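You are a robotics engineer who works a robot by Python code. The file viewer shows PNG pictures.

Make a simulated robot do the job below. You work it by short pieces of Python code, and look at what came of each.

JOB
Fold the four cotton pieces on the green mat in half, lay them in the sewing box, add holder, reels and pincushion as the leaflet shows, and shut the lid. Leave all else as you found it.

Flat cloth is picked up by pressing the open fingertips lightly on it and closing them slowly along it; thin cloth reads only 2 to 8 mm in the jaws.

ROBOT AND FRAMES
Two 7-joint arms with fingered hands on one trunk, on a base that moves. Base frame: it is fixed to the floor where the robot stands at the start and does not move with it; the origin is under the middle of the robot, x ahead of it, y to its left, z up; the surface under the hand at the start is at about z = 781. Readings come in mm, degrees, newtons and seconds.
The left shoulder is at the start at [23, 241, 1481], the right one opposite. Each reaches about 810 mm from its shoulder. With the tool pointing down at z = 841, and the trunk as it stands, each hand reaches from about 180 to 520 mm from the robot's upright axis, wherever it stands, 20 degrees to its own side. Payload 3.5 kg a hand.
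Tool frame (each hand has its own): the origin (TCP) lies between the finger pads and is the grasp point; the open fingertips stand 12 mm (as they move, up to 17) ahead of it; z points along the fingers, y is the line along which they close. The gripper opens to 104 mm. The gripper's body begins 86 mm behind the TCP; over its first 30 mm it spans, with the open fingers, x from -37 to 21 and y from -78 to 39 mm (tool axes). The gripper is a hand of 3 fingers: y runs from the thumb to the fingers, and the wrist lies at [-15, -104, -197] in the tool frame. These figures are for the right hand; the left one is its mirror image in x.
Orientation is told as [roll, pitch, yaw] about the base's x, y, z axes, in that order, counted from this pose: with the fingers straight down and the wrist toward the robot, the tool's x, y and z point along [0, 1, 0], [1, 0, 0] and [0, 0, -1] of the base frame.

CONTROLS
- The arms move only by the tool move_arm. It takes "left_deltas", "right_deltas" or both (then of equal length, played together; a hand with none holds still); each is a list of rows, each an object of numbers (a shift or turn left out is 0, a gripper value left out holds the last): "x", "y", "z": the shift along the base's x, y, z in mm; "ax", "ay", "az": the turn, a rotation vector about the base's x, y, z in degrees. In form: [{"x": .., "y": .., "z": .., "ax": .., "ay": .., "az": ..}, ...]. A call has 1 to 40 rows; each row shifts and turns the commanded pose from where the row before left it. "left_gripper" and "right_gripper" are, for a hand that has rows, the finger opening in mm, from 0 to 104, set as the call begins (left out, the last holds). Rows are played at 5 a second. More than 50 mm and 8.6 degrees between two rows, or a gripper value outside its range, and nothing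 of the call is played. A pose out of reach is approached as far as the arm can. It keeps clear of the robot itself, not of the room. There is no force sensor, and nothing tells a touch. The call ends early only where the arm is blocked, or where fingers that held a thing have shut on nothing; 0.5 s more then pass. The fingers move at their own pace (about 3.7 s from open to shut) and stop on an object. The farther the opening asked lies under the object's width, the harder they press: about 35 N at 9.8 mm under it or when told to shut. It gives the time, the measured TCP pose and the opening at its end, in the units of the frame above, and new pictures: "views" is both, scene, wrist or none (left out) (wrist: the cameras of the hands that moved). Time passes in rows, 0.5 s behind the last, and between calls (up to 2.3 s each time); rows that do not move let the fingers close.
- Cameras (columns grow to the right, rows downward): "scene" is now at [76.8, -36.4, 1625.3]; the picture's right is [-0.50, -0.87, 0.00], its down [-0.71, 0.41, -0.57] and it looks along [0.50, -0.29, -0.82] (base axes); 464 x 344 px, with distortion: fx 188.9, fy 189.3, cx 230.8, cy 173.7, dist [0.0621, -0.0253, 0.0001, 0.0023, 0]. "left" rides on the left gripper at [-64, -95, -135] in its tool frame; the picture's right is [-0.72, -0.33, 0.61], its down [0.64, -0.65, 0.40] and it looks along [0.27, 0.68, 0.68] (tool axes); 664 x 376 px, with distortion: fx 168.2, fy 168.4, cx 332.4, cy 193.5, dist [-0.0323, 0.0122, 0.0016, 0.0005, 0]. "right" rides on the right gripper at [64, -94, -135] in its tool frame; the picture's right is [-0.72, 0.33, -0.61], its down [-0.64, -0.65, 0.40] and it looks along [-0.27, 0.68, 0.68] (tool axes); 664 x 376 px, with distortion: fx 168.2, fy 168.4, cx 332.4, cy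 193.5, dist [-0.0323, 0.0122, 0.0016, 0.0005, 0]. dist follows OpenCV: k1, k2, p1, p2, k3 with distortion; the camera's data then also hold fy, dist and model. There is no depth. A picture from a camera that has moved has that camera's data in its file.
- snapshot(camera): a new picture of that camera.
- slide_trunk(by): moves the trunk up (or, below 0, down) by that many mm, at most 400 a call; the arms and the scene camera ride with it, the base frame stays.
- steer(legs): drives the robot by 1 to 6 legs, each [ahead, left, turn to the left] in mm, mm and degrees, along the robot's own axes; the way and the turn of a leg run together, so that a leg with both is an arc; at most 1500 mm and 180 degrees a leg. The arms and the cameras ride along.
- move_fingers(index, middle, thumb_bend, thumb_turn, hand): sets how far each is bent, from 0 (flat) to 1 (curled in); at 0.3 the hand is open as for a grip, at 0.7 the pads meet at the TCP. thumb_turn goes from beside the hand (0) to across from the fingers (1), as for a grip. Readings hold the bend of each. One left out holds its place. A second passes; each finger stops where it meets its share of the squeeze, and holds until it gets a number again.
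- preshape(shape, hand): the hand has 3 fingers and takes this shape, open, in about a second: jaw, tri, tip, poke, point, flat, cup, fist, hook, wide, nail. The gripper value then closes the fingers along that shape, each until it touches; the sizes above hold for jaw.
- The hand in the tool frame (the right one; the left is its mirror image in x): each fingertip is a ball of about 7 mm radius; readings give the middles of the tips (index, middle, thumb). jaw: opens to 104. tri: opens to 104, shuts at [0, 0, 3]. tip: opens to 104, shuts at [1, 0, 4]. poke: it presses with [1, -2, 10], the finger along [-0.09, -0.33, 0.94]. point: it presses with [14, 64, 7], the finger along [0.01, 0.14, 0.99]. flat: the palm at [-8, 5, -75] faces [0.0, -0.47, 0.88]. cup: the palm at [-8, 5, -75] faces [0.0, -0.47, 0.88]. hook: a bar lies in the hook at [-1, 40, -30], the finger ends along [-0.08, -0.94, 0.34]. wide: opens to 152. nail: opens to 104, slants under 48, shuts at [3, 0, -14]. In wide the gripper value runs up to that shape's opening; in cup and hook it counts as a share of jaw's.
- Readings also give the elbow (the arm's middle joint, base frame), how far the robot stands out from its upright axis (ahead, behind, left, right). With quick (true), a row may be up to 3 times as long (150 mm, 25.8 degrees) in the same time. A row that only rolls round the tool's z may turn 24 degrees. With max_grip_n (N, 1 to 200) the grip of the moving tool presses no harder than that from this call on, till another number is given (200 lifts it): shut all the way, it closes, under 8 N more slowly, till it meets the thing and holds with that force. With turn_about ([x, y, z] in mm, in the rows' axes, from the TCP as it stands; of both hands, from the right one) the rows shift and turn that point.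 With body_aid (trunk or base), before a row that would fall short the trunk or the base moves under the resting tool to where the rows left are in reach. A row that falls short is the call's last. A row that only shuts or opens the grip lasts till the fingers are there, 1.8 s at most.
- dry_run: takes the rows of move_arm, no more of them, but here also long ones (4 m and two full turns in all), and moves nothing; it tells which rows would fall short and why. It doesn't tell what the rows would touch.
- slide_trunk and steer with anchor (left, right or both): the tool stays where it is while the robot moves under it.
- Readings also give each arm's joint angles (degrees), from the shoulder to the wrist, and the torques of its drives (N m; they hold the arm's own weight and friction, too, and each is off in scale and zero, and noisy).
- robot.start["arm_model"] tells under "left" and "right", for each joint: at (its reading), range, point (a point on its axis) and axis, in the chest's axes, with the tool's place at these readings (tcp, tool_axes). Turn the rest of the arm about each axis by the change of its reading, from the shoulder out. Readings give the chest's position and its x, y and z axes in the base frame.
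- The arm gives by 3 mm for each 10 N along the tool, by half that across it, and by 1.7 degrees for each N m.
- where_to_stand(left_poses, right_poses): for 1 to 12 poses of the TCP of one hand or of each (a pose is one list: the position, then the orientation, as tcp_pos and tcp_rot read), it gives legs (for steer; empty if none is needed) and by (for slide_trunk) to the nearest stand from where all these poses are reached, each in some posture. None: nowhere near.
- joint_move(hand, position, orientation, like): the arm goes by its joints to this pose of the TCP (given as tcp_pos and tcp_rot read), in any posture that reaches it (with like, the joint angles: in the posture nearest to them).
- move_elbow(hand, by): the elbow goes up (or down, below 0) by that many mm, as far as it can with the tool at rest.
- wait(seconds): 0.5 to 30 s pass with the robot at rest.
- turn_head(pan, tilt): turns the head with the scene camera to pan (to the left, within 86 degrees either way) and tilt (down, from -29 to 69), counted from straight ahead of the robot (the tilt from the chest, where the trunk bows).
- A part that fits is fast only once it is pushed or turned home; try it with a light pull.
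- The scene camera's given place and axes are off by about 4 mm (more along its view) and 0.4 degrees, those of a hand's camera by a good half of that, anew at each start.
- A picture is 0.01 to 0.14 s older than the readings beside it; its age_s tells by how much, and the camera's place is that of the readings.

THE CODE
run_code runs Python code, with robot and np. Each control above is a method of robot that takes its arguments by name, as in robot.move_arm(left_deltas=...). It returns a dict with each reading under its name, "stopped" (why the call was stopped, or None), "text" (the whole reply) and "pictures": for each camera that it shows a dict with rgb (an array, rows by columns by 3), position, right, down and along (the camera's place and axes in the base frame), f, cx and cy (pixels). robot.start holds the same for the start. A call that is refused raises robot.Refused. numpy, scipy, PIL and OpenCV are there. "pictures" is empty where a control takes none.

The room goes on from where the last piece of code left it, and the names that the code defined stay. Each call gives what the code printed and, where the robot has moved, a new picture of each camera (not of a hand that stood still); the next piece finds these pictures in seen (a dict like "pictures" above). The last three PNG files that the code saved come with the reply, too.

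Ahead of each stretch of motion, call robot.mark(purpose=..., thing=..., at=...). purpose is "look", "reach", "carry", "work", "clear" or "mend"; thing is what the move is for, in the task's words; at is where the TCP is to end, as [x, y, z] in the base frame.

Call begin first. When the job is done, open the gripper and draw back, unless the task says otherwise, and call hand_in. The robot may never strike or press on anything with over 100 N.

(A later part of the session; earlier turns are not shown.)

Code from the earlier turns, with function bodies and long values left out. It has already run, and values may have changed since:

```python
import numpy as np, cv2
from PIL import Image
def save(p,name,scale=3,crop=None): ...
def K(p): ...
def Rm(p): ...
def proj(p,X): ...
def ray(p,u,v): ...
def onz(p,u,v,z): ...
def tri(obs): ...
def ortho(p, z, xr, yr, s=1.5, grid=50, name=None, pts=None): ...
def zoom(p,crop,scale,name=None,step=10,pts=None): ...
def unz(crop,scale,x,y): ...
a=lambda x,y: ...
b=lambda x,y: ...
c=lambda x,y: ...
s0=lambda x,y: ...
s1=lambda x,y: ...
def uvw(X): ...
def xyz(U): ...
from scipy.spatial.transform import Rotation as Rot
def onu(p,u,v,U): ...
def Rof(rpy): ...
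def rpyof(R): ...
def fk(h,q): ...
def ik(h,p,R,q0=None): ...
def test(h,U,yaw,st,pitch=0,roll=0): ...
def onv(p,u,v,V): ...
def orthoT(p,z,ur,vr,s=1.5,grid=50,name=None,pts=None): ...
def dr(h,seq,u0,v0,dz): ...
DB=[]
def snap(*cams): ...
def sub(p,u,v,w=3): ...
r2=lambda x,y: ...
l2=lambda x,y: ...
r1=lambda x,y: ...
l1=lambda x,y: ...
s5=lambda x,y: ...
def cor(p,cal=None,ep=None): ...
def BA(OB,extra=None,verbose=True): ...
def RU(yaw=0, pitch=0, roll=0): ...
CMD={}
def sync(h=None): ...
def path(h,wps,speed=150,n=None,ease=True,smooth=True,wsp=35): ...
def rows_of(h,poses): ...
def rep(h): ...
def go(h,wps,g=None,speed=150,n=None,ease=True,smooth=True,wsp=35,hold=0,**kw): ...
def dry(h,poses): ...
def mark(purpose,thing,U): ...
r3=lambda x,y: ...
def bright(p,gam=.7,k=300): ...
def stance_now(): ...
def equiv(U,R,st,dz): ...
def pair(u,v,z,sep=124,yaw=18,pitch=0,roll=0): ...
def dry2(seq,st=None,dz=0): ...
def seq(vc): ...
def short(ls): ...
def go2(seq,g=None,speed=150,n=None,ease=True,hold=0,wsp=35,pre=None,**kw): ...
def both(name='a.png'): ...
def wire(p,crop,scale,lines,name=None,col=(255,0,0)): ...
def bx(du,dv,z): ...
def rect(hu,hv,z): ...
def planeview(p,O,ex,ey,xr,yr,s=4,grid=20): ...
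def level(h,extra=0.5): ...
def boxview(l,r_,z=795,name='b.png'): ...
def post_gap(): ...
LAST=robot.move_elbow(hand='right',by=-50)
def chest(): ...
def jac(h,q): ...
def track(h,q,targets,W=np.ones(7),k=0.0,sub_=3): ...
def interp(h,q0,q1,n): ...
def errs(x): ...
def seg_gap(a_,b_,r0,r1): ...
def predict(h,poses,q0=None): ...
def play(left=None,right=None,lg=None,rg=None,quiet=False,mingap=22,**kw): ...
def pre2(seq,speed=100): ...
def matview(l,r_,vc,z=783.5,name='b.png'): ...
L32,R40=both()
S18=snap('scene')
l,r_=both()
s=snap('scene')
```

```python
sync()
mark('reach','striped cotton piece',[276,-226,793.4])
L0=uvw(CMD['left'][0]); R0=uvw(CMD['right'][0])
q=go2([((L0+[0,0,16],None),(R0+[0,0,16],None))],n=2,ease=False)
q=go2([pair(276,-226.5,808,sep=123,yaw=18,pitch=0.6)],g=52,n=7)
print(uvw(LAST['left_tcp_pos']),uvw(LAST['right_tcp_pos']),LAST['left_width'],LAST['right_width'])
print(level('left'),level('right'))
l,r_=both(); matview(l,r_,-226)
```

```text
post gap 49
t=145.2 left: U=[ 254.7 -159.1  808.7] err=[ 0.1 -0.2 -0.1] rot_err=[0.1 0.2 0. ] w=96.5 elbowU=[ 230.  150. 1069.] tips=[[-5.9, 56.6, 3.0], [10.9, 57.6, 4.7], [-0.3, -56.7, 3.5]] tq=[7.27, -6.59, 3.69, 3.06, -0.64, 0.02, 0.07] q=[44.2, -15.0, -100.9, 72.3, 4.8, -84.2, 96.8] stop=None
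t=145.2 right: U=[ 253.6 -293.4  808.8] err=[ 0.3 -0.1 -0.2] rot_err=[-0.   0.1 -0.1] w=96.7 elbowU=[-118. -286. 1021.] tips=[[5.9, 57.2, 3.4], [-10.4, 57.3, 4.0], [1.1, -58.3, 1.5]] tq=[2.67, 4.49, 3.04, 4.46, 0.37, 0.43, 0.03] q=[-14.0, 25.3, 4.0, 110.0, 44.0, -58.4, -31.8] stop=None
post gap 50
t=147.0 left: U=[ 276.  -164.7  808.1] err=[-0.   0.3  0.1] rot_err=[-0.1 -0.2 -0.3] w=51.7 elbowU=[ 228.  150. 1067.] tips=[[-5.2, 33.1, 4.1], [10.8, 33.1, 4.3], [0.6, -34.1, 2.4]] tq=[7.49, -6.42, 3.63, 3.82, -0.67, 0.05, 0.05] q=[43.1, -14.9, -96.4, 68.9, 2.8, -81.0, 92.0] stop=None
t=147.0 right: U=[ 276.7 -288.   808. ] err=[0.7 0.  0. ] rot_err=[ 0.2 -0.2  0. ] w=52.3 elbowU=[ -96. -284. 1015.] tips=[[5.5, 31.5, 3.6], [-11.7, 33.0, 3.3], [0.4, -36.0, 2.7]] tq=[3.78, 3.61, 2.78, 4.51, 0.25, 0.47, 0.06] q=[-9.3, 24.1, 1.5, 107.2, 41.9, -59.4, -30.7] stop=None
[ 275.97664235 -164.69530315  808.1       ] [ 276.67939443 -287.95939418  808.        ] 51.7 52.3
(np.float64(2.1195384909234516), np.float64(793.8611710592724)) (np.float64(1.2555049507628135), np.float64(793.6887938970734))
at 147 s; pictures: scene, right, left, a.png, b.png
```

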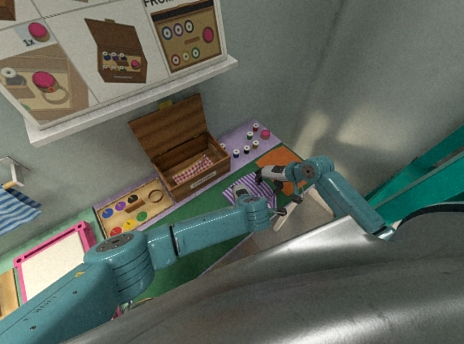

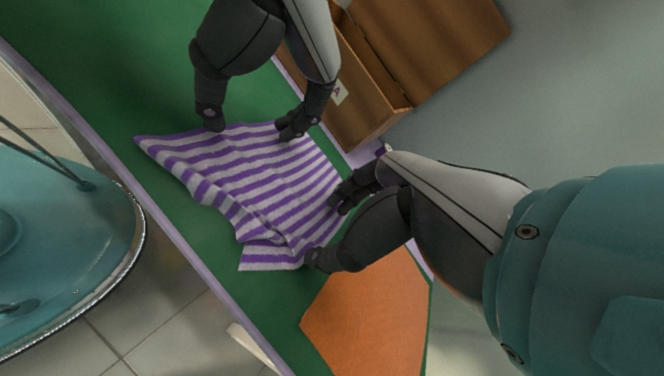

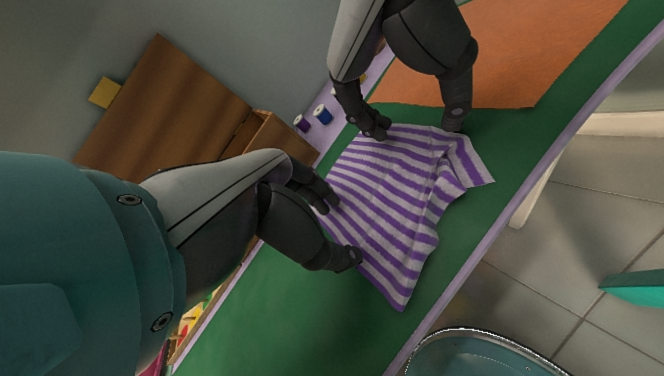

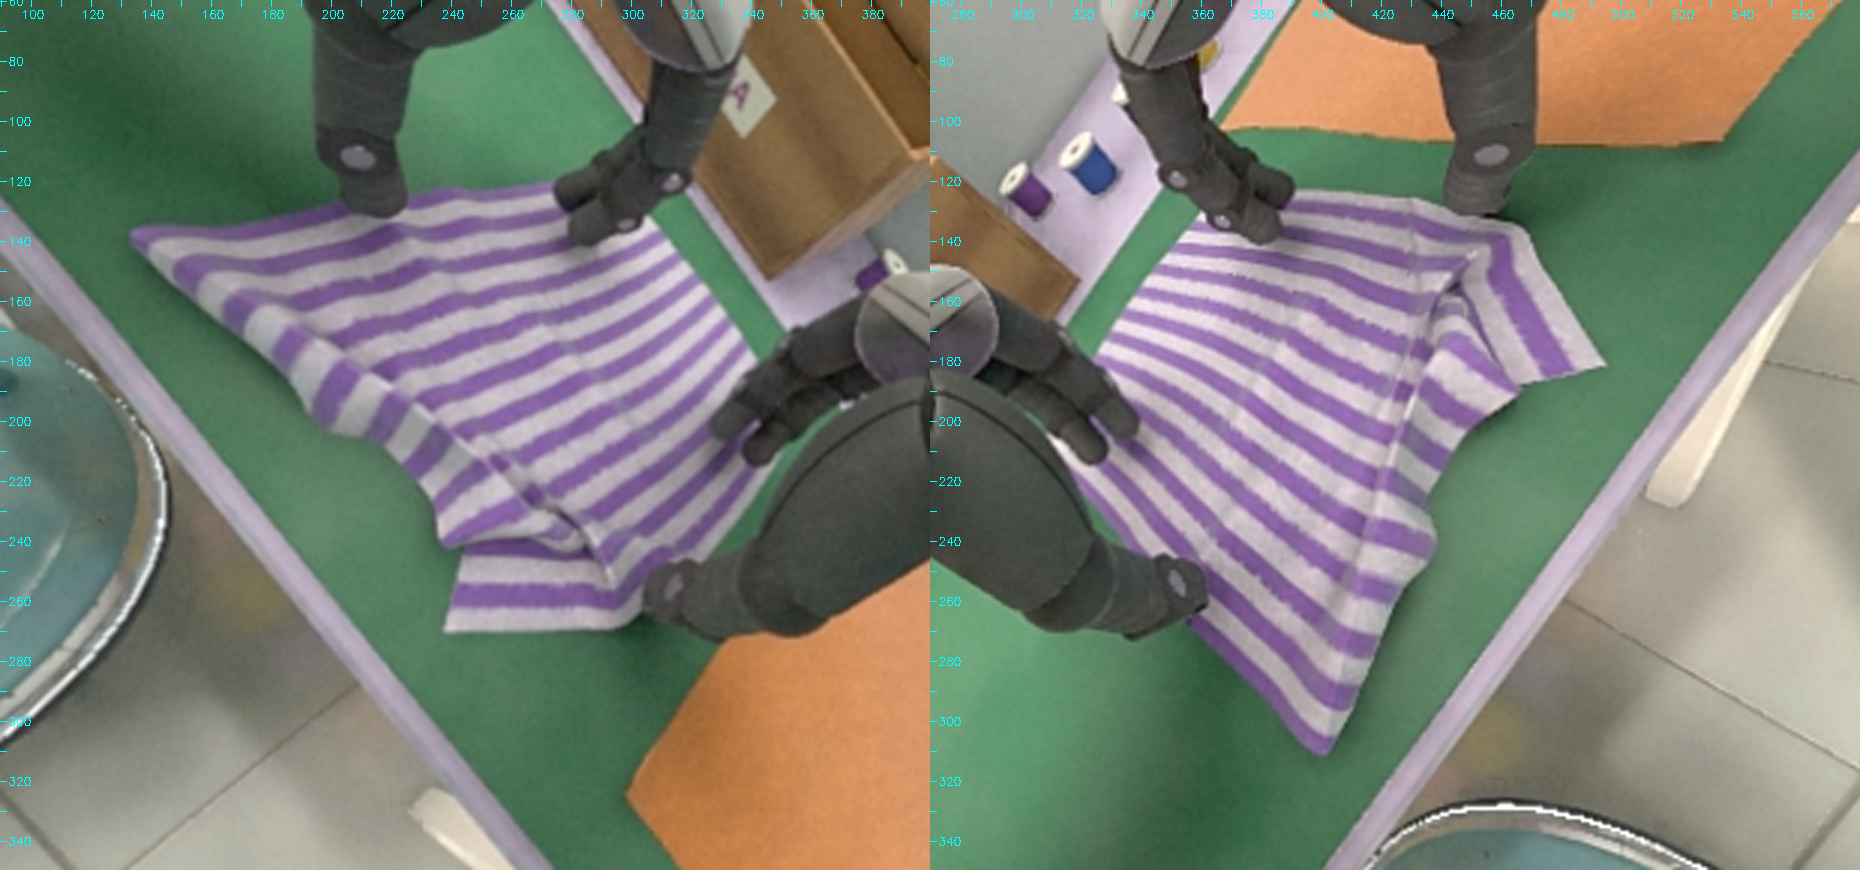

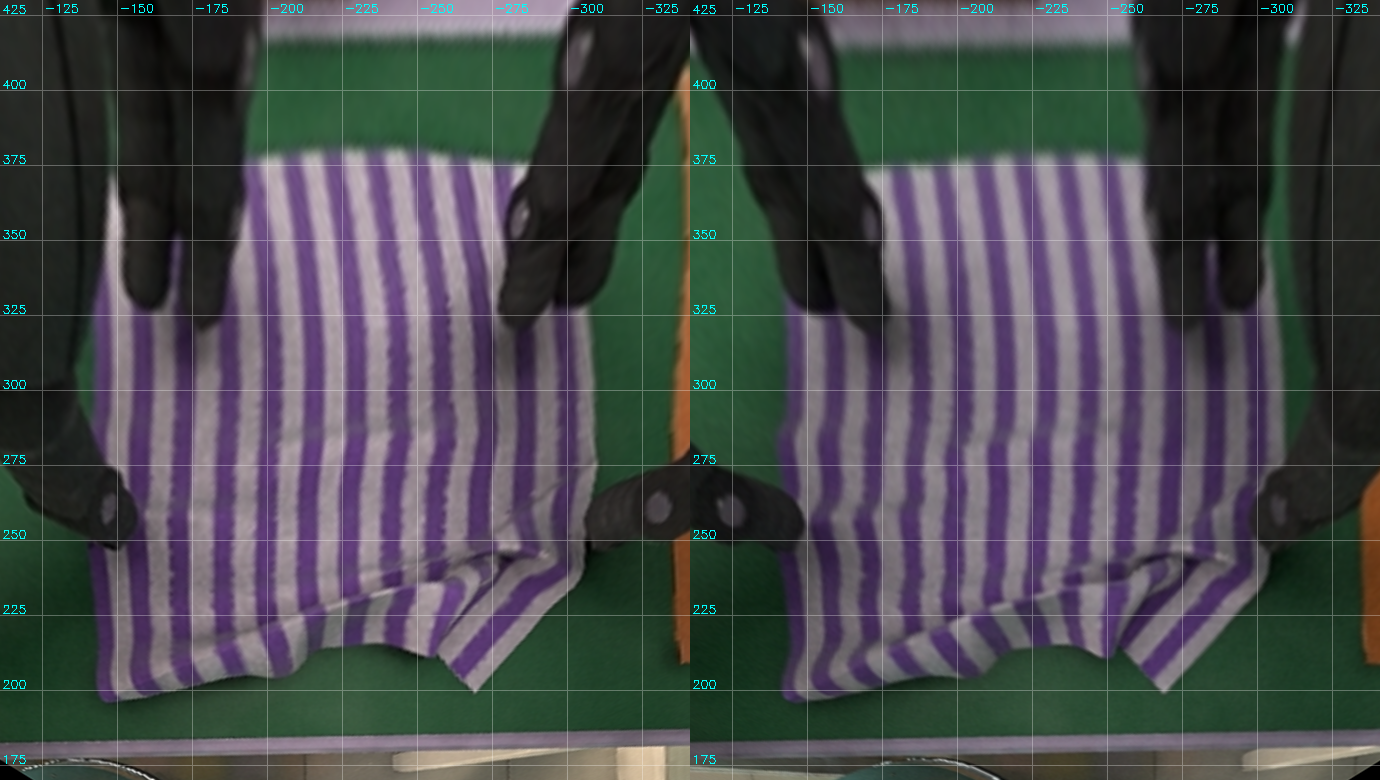

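```python
q=go2([pair(277,-224.5,793.2,sep=121,yaw=18,pitch=1.0)],n=4,hold=1)
q=go2([pair(277,-224.5,792.9,sep=121,yaw=18,pitch=1.0)],n=2,hold=10,g=0,max_grip_n=7)
l,r_=both()
```

```text
post gap 58
t=148.2 left: U=[ 277.2 -164.1  794.5] err=[ 0.2 -0.1  1.3] rot_err=[-0.1  0.2 -0.4] w=51.5 elbowU=[ 230.  146. 1071.] tips=[[-5.2, 33.1, 4.1], [10.8, 33.1, 4.3], [0.6, -34.1, 2.4]] tq=[6.81, -5.74, 3.3, 2.78, -0.26, 0.05, -0.02] q=[44.6, -15.8, -100.2, 65.8, 5.3, -78.1, 95.1] stop=None
t=148.2 right: U=[ 277.3 -285.1  794.7] err=[ 0.3 -0.1  1.5] rot_err=[ 0.1  0.2 -0. ] w=52.6 elbowU=[ -94. -281. 1013.] tips=[[5.3, 33.3, 4.5], [-11.7, 33.0, 3.3], [0.4, -36.0, 2.7]] tq=[1.67, 2.96, 2.05, 3.63, 0.08, 0.22, 0.08] q=[-9.0, 23.3, 0.6, 104.8, 41.4, -57.4, -31.8] stop=None
t=153.0 left: U=[ 276.9 -163.8  793.6] err=[-0.1  0.2  0.7] rot_err=[-0.1  0.2 -0.3] w=1.3 elbowU=[ 230.  146. 1071.] tips=[[-5.2, -3.8, 2.5], [11.7, -3.3, 3.1], [-0.2, -14.1, 1.7]] tq=[7.33, -6.5, 3.36, 2.83, -0.57, -0.03, 0.05] q=[44.5, -15.8, -100.2, 65.7, 5.2, -78.1, 95.2] stop=None
t=153.0 right: U=[ 276.4 -285.3  793.9] err=[-0.6 -0.3  1. ] rot_err=[0.  0.3 0.1] w=1.3 elbowU=[ -94. -281. 1013.] tips=[[4.9, -6.4, 1.0], [-11.6, -3.4, 3.5], [-0.5, -19.4, 2.4]] tq=[3.37, 3.09, 2.16, 4.09, 0.35, 0.67, 0.04] q=[-9.1, 23.3, 0.6, 104.8, 41.4, -57.4, -31.9] stop=None
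at 153 s; pictures: scene, right, left, a.png
```

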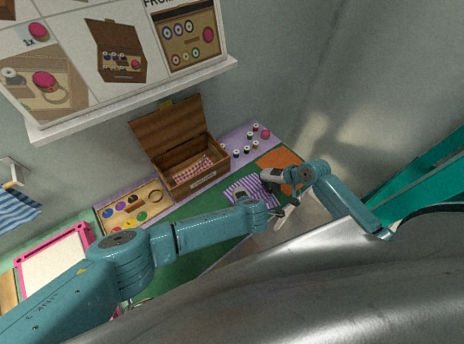

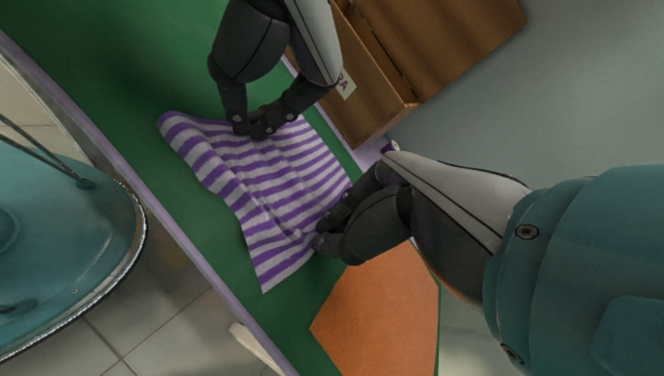

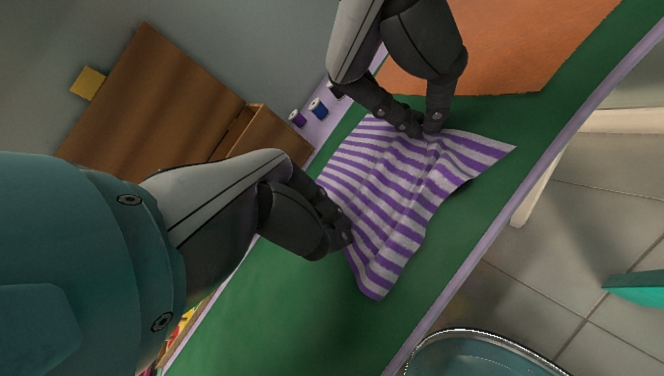

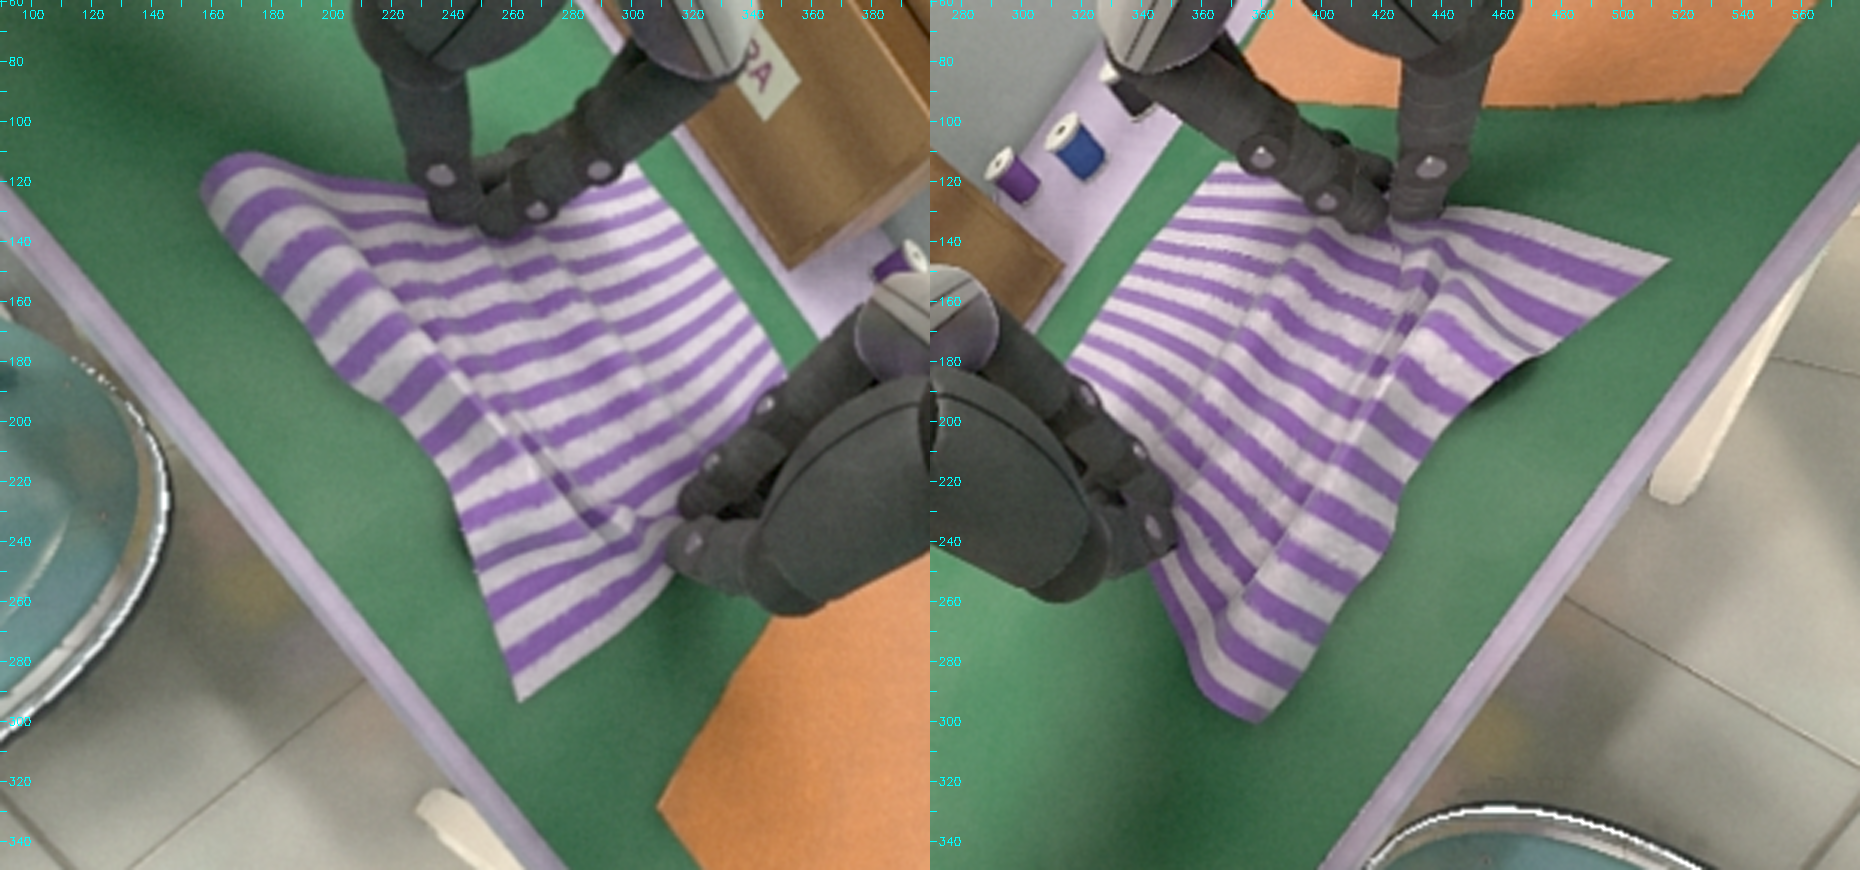

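```python
mark('work','fold striped cotton piece',[277,-224.5,897])
q=go2([pair(277,-224.5,822,sep=121,yaw=18,pitch=1.0)],n=5)
l,r_=both(); matview(l,r_,-226)
```

```text
post gap 57
t=154.4 left: U=[ 277.5 -163.6  822. ] err=[0.5 0.4 0. ] rot_err=[-0.1  0.2 -0.3] w=1.8 elbowU=[ 226.  156. 1062.] tips=[[-5.2, -2.7, 2.5], [10.7, 0.5, 2.9], [-0.3, -15.0, 2.0]] tq=[7.67, -7.08, 3.23, 3.31, -0.59, 0.06, 0.05] q=[41.6, -13.9, -92.5, 72.2, 0.4, -83.4, 88.6] stop=None
t=154.4 right: U=[ 277.  -284.2  821.4] err=[-0.   0.8 -0.6] rot_err=[0.2 0.2 0. ] w=1.0 elbowU=[ -97. -285. 1016.] tips=[[5.5, -5.3, 1.4], [-11.6, -3.4, 3.5], [0.6, -18.1, 1.7]] tq=[3.88, 4.48, 2.93, 4.58, 0.32, 0.5, 0.02] q=[-9.4, 24.3, 1.8, 110.1, 41.2, -61.6, -28.6] stop=None
at 154 s; pictures: scene, right, left, a.png, b.png
```

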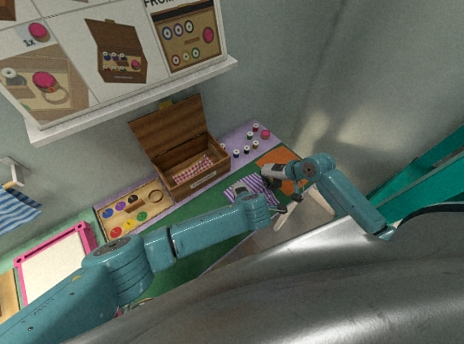

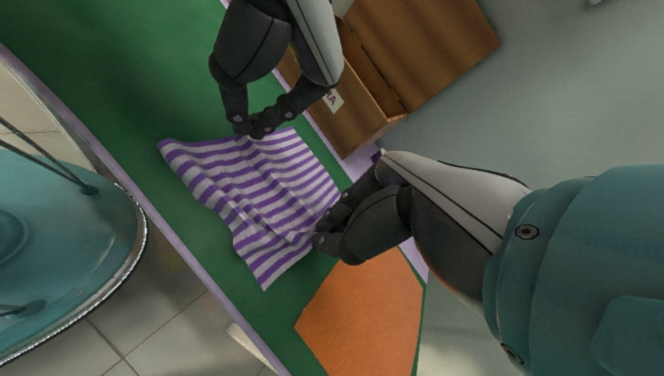

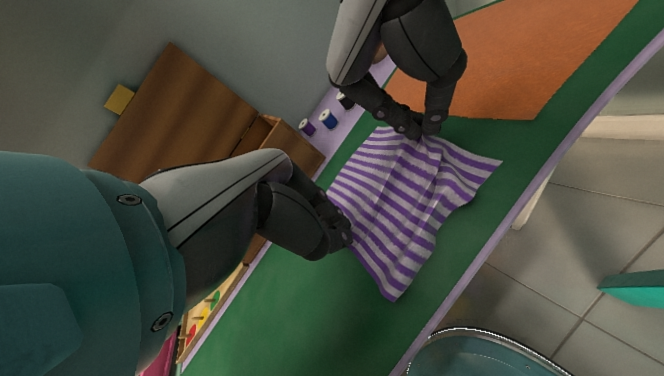

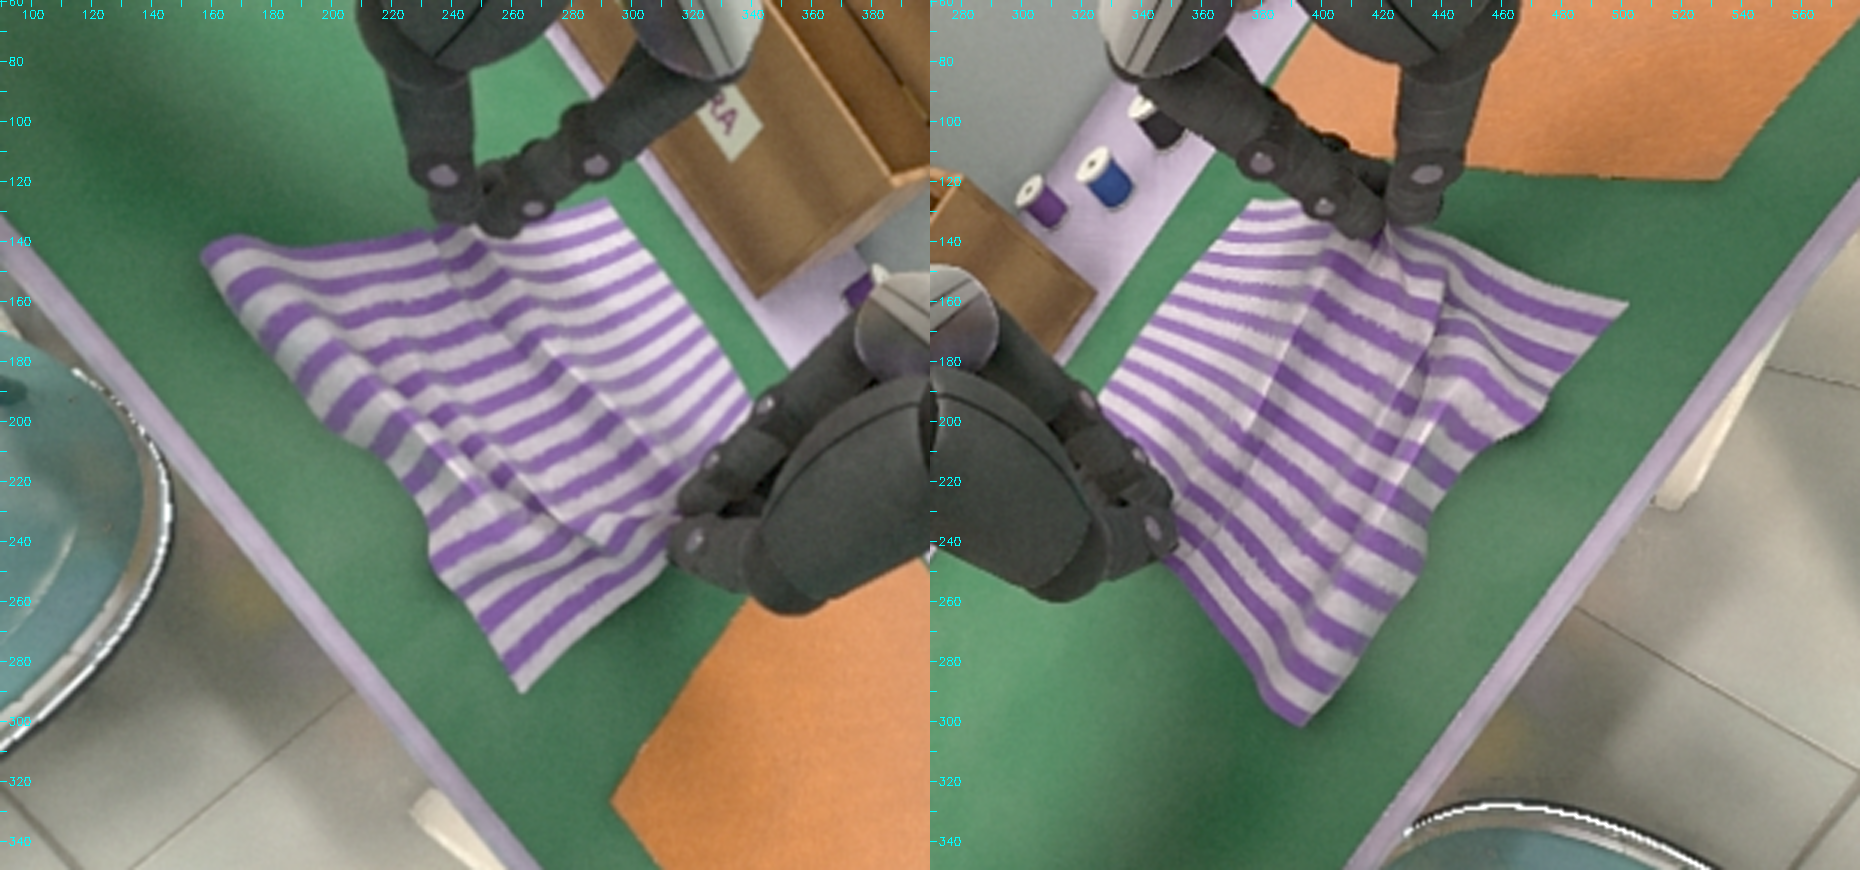

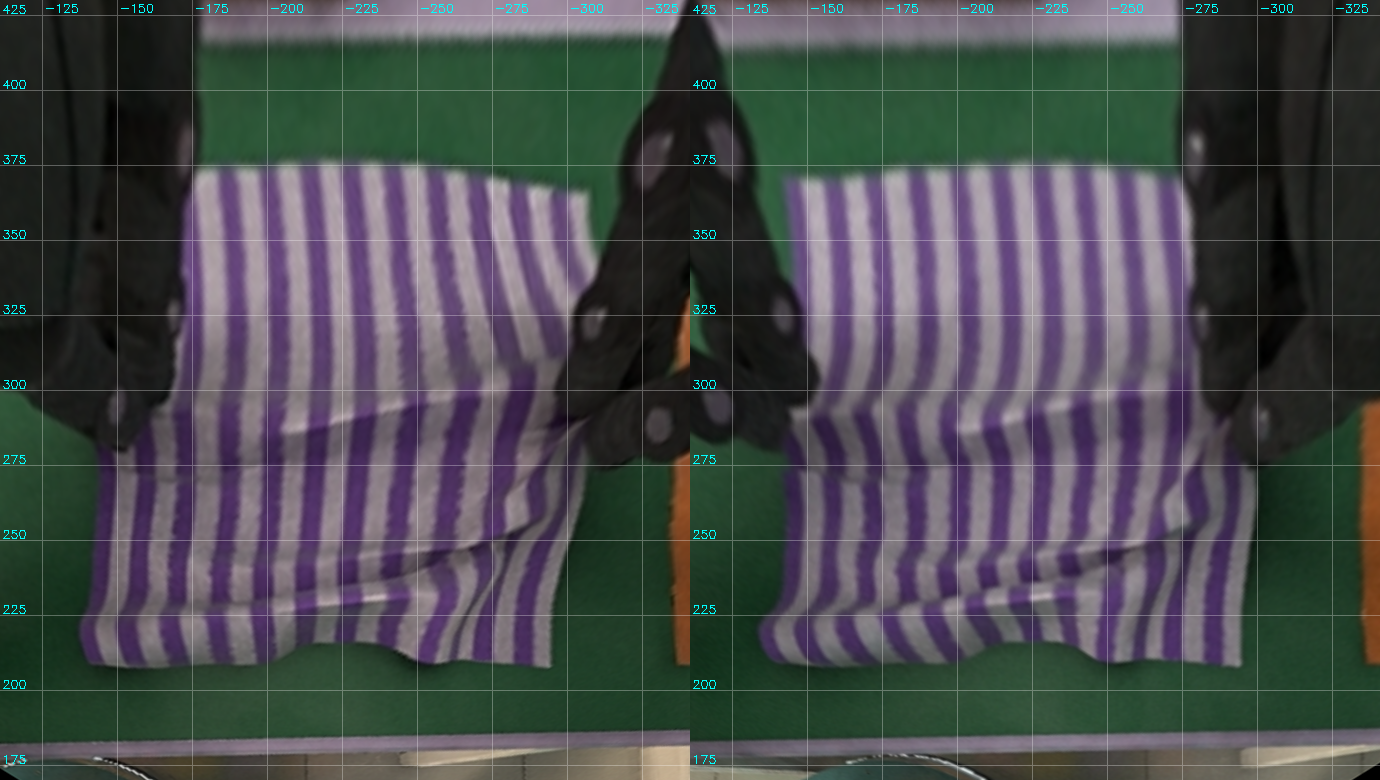

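```python
seenT=set()
for i,p in enumerate(DB):
    rd=p.get('rd')
    if not rd: continue
    t=rd['time']
    if t in seenT: continue
    seenT.add(t)
    def f(h):
        R=Rof(rd[h+'_tcp_rot']); U=uvw(rd[h+'_tcp_pos']); 
        tips=np.array(rd[h+'_fingertips']); zz=[(np.array(rd[h+'_tcp_pos'])+R@t_)[2]-7 for t_ in tips]
        return f"U={np.round(U,1)} w={rd[h+'_width']} y={tips[:,1]} zt={np.round(zz,1)}"
    print(i,t,'L',f('left'),'| R',f('right'))
```

```text
Traceback (most recent call last):
  File "code84", line 5, in <module>
    t=rd['time']
      ~~^^^^^^^^
KeyError: 'time'
at 154 s; pictures: none, as the robot has not moved
```

```python
def tool_from_cam(p):
    h=p['cam']; sgn=-1 if h=='left' else 1
    if h=='left': Ct=np.array([[-0.72,-0.33,0.61],[0.64,-0.65,0.40],[0.27,0.68,0.68]]).T; off=np.array([-64,-95,-135.])
    else: Ct=np.array([[-0.72,0.33,-0.61],[-0.64,-0.65,0.40],[-0.27,0.68,0.68]]).T; off=np.array([64,-94,-135.])
    U_,_,Vt=np.linalg.svd(Ct); Ct=U_@Vt
    Cw=np.array([p['right'],p['down'],p['along']]).T
    R=Cw@Ct.T; return np.array(p['position'])-R@off,R
Pn,Rn=tool_from_cam(r_); print(uvw(Pn),uvw(LAST['right_tcp_pos']))
tiles=[]
for i,p in enumerate(DB):
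    if p['cam']=='right':
        P,R=tool_from_cam(p); U=uvw(P)
        if U[2]<830 and U[0]<420:
            im=cv2.resize(bright(p)['rgb'][70:320,130:400],None,fx=1.35,fy=1.35); cv2.putText(im,f"{i} {U.round(1)}",(2,14),0,.45,(255,255,0),1); tiles.append(im)
print(len(tiles))
while len(tiles)%5: tiles.append(tiles[0]*0)
rows=[np.hstack(tiles[i:i+5]) for i in range(0,len(tiles),5)]
Image.fromarray(np.vstack(rows[:3])).save('a.png')
if len(rows)>3: Image.fromarray(np.vstack(rows[3:])).save('b.png')
```

```text
[ 277.48995547 -283.00404665  822.79677463] [ 276.98295648 -284.1860866   821.4       ]
26
at 154 s; pictures: a.png, b.png
```

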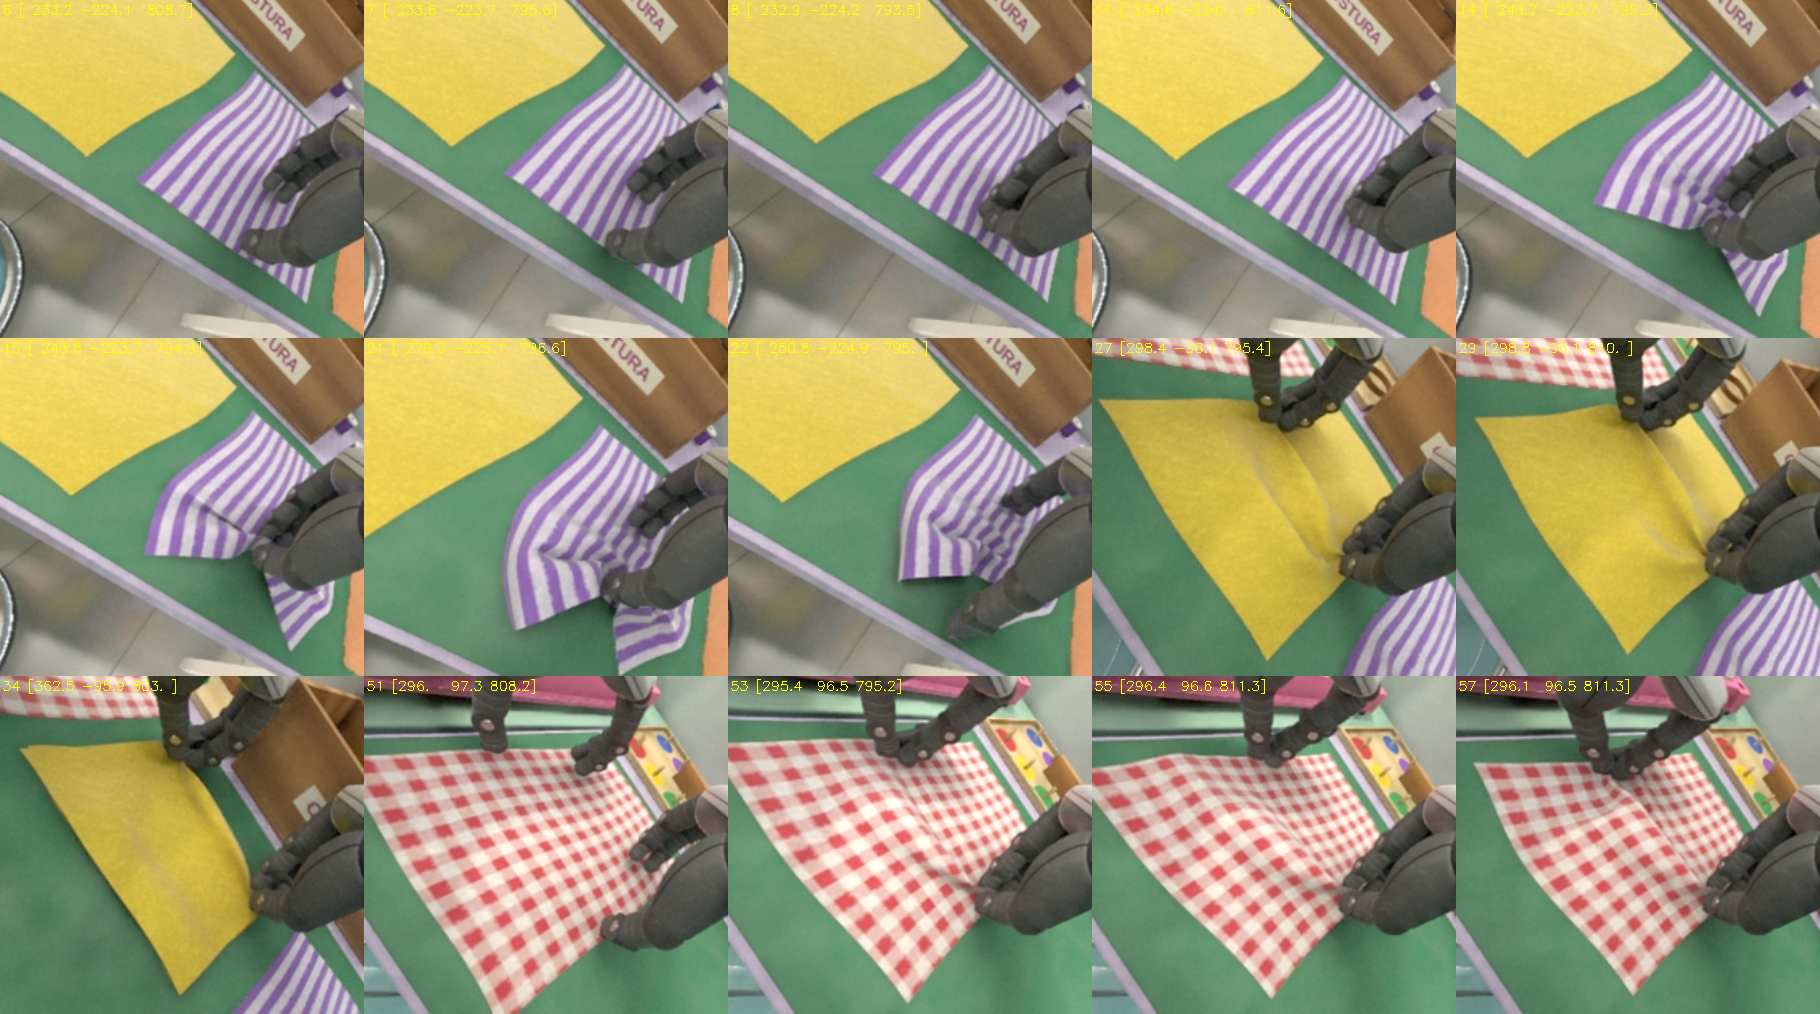

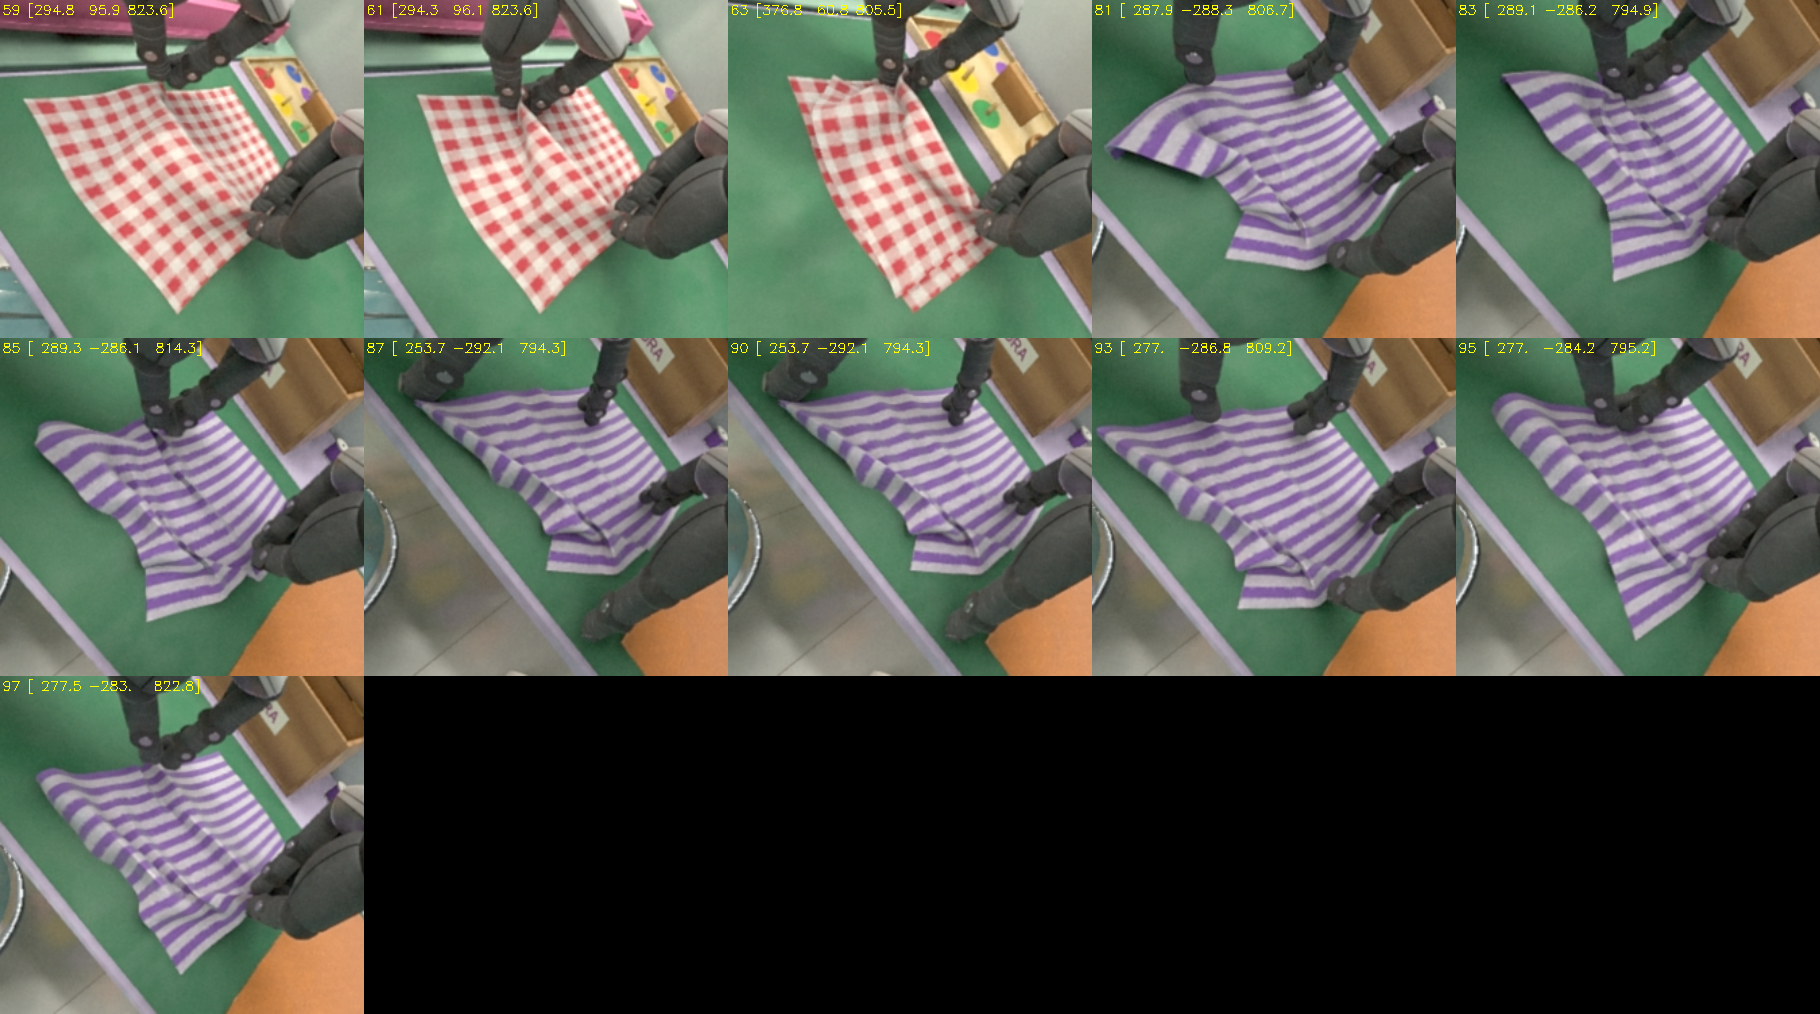

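```python
sync('left')
mark('mend','striped cotton piece, left pinch',[279,-163,793.2])
def hp(h,u,v,z,yaw=18,pitch=0):
    s_=-1 if h=='left' else 1
    return ([u,v,z],Rot.from_rotvec(xyz([0,-pitch,0]),degrees=True).as_matrix()@RU(s_*yaw,0,0))
q=go('left',[hp('left',279,-163,812,18,-0.3)],g=50,n=7,max_grip_n=7)
q=go('left',[hp('left',279,-163,793.2,18,-0.3)],n=5,hold=1)
l0,r0=both('c.png')
q=go('left',[hp('left',279,-163,793.0,18,-0.3)],n=1,hold=4,g=26)
l,r_=both()
A=orthoT(cor(r0),783.5,(190,400),(-260,-110),4,25); B=orthoT(cor(r_),783.5,(190,400),(-260,-110),4,25)
Image.fromarray(np.hstack([A,B])).save('b.png')
```

```text
t=156.0 left: U=[ 278.5 -162.5  811.7] err=[-0.5  0.5 -0.3] rot_err=[ 0.3 -0.1 -0. ] w=48.8 elbowU=[ 222.  155. 1061.] tips=[[-5.5, 32.5, 3.2], [11.3, 31.9, 3.8], [0.1, -33.2, 3.5]] tq=[7.66, -7.51, 3.53, 3.58, -0.52, 0.07, -0.04] q=[41.0, -14.2, -92.2, 69.8, 0.8, -81.6, 88.3] stop=None
t=157.4 left: U=[ 279.  -163.4  794.2] err=[-0.  -0.4  1. ] rot_err=[ 0.3 -0.2 -0. ] w=49.1 elbowU=[ 228.  147. 1069.] tips=[[-5.5, 32.5, 3.2], [11.3, 31.9, 3.8], [0.7, -32.3, 2.4]] tq=[6.12, -6.21, 3.34, 2.43, -0.26, 0.16, 0.0] q=[43.7, -15.6, -98.0, 65.4, 4.8, -78.0, 93.2] stop=None
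t=159.3 left: U=[ 279.3 -163.4  793.8] err=[ 0.3 -0.4  0.8] rot_err=[ 0.3 -0.3 -0.1] w=23.4 elbowU=[ 227.  148. 1069.] tips=[[-5.6, 15.8, 3.3], [10.8, 19.4, 4.0], [-0.5, -12.7, 1.1]] tq=[5.4, -5.9, 2.57, 3.12, 0.15, 0.0, 0.0] q=[43.6, -15.5, -98.0, 65.4, 4.7, -78.1, 93.3] stop=None
at 159 s; pictures: scene, left, c.png, a.png, b.png
```

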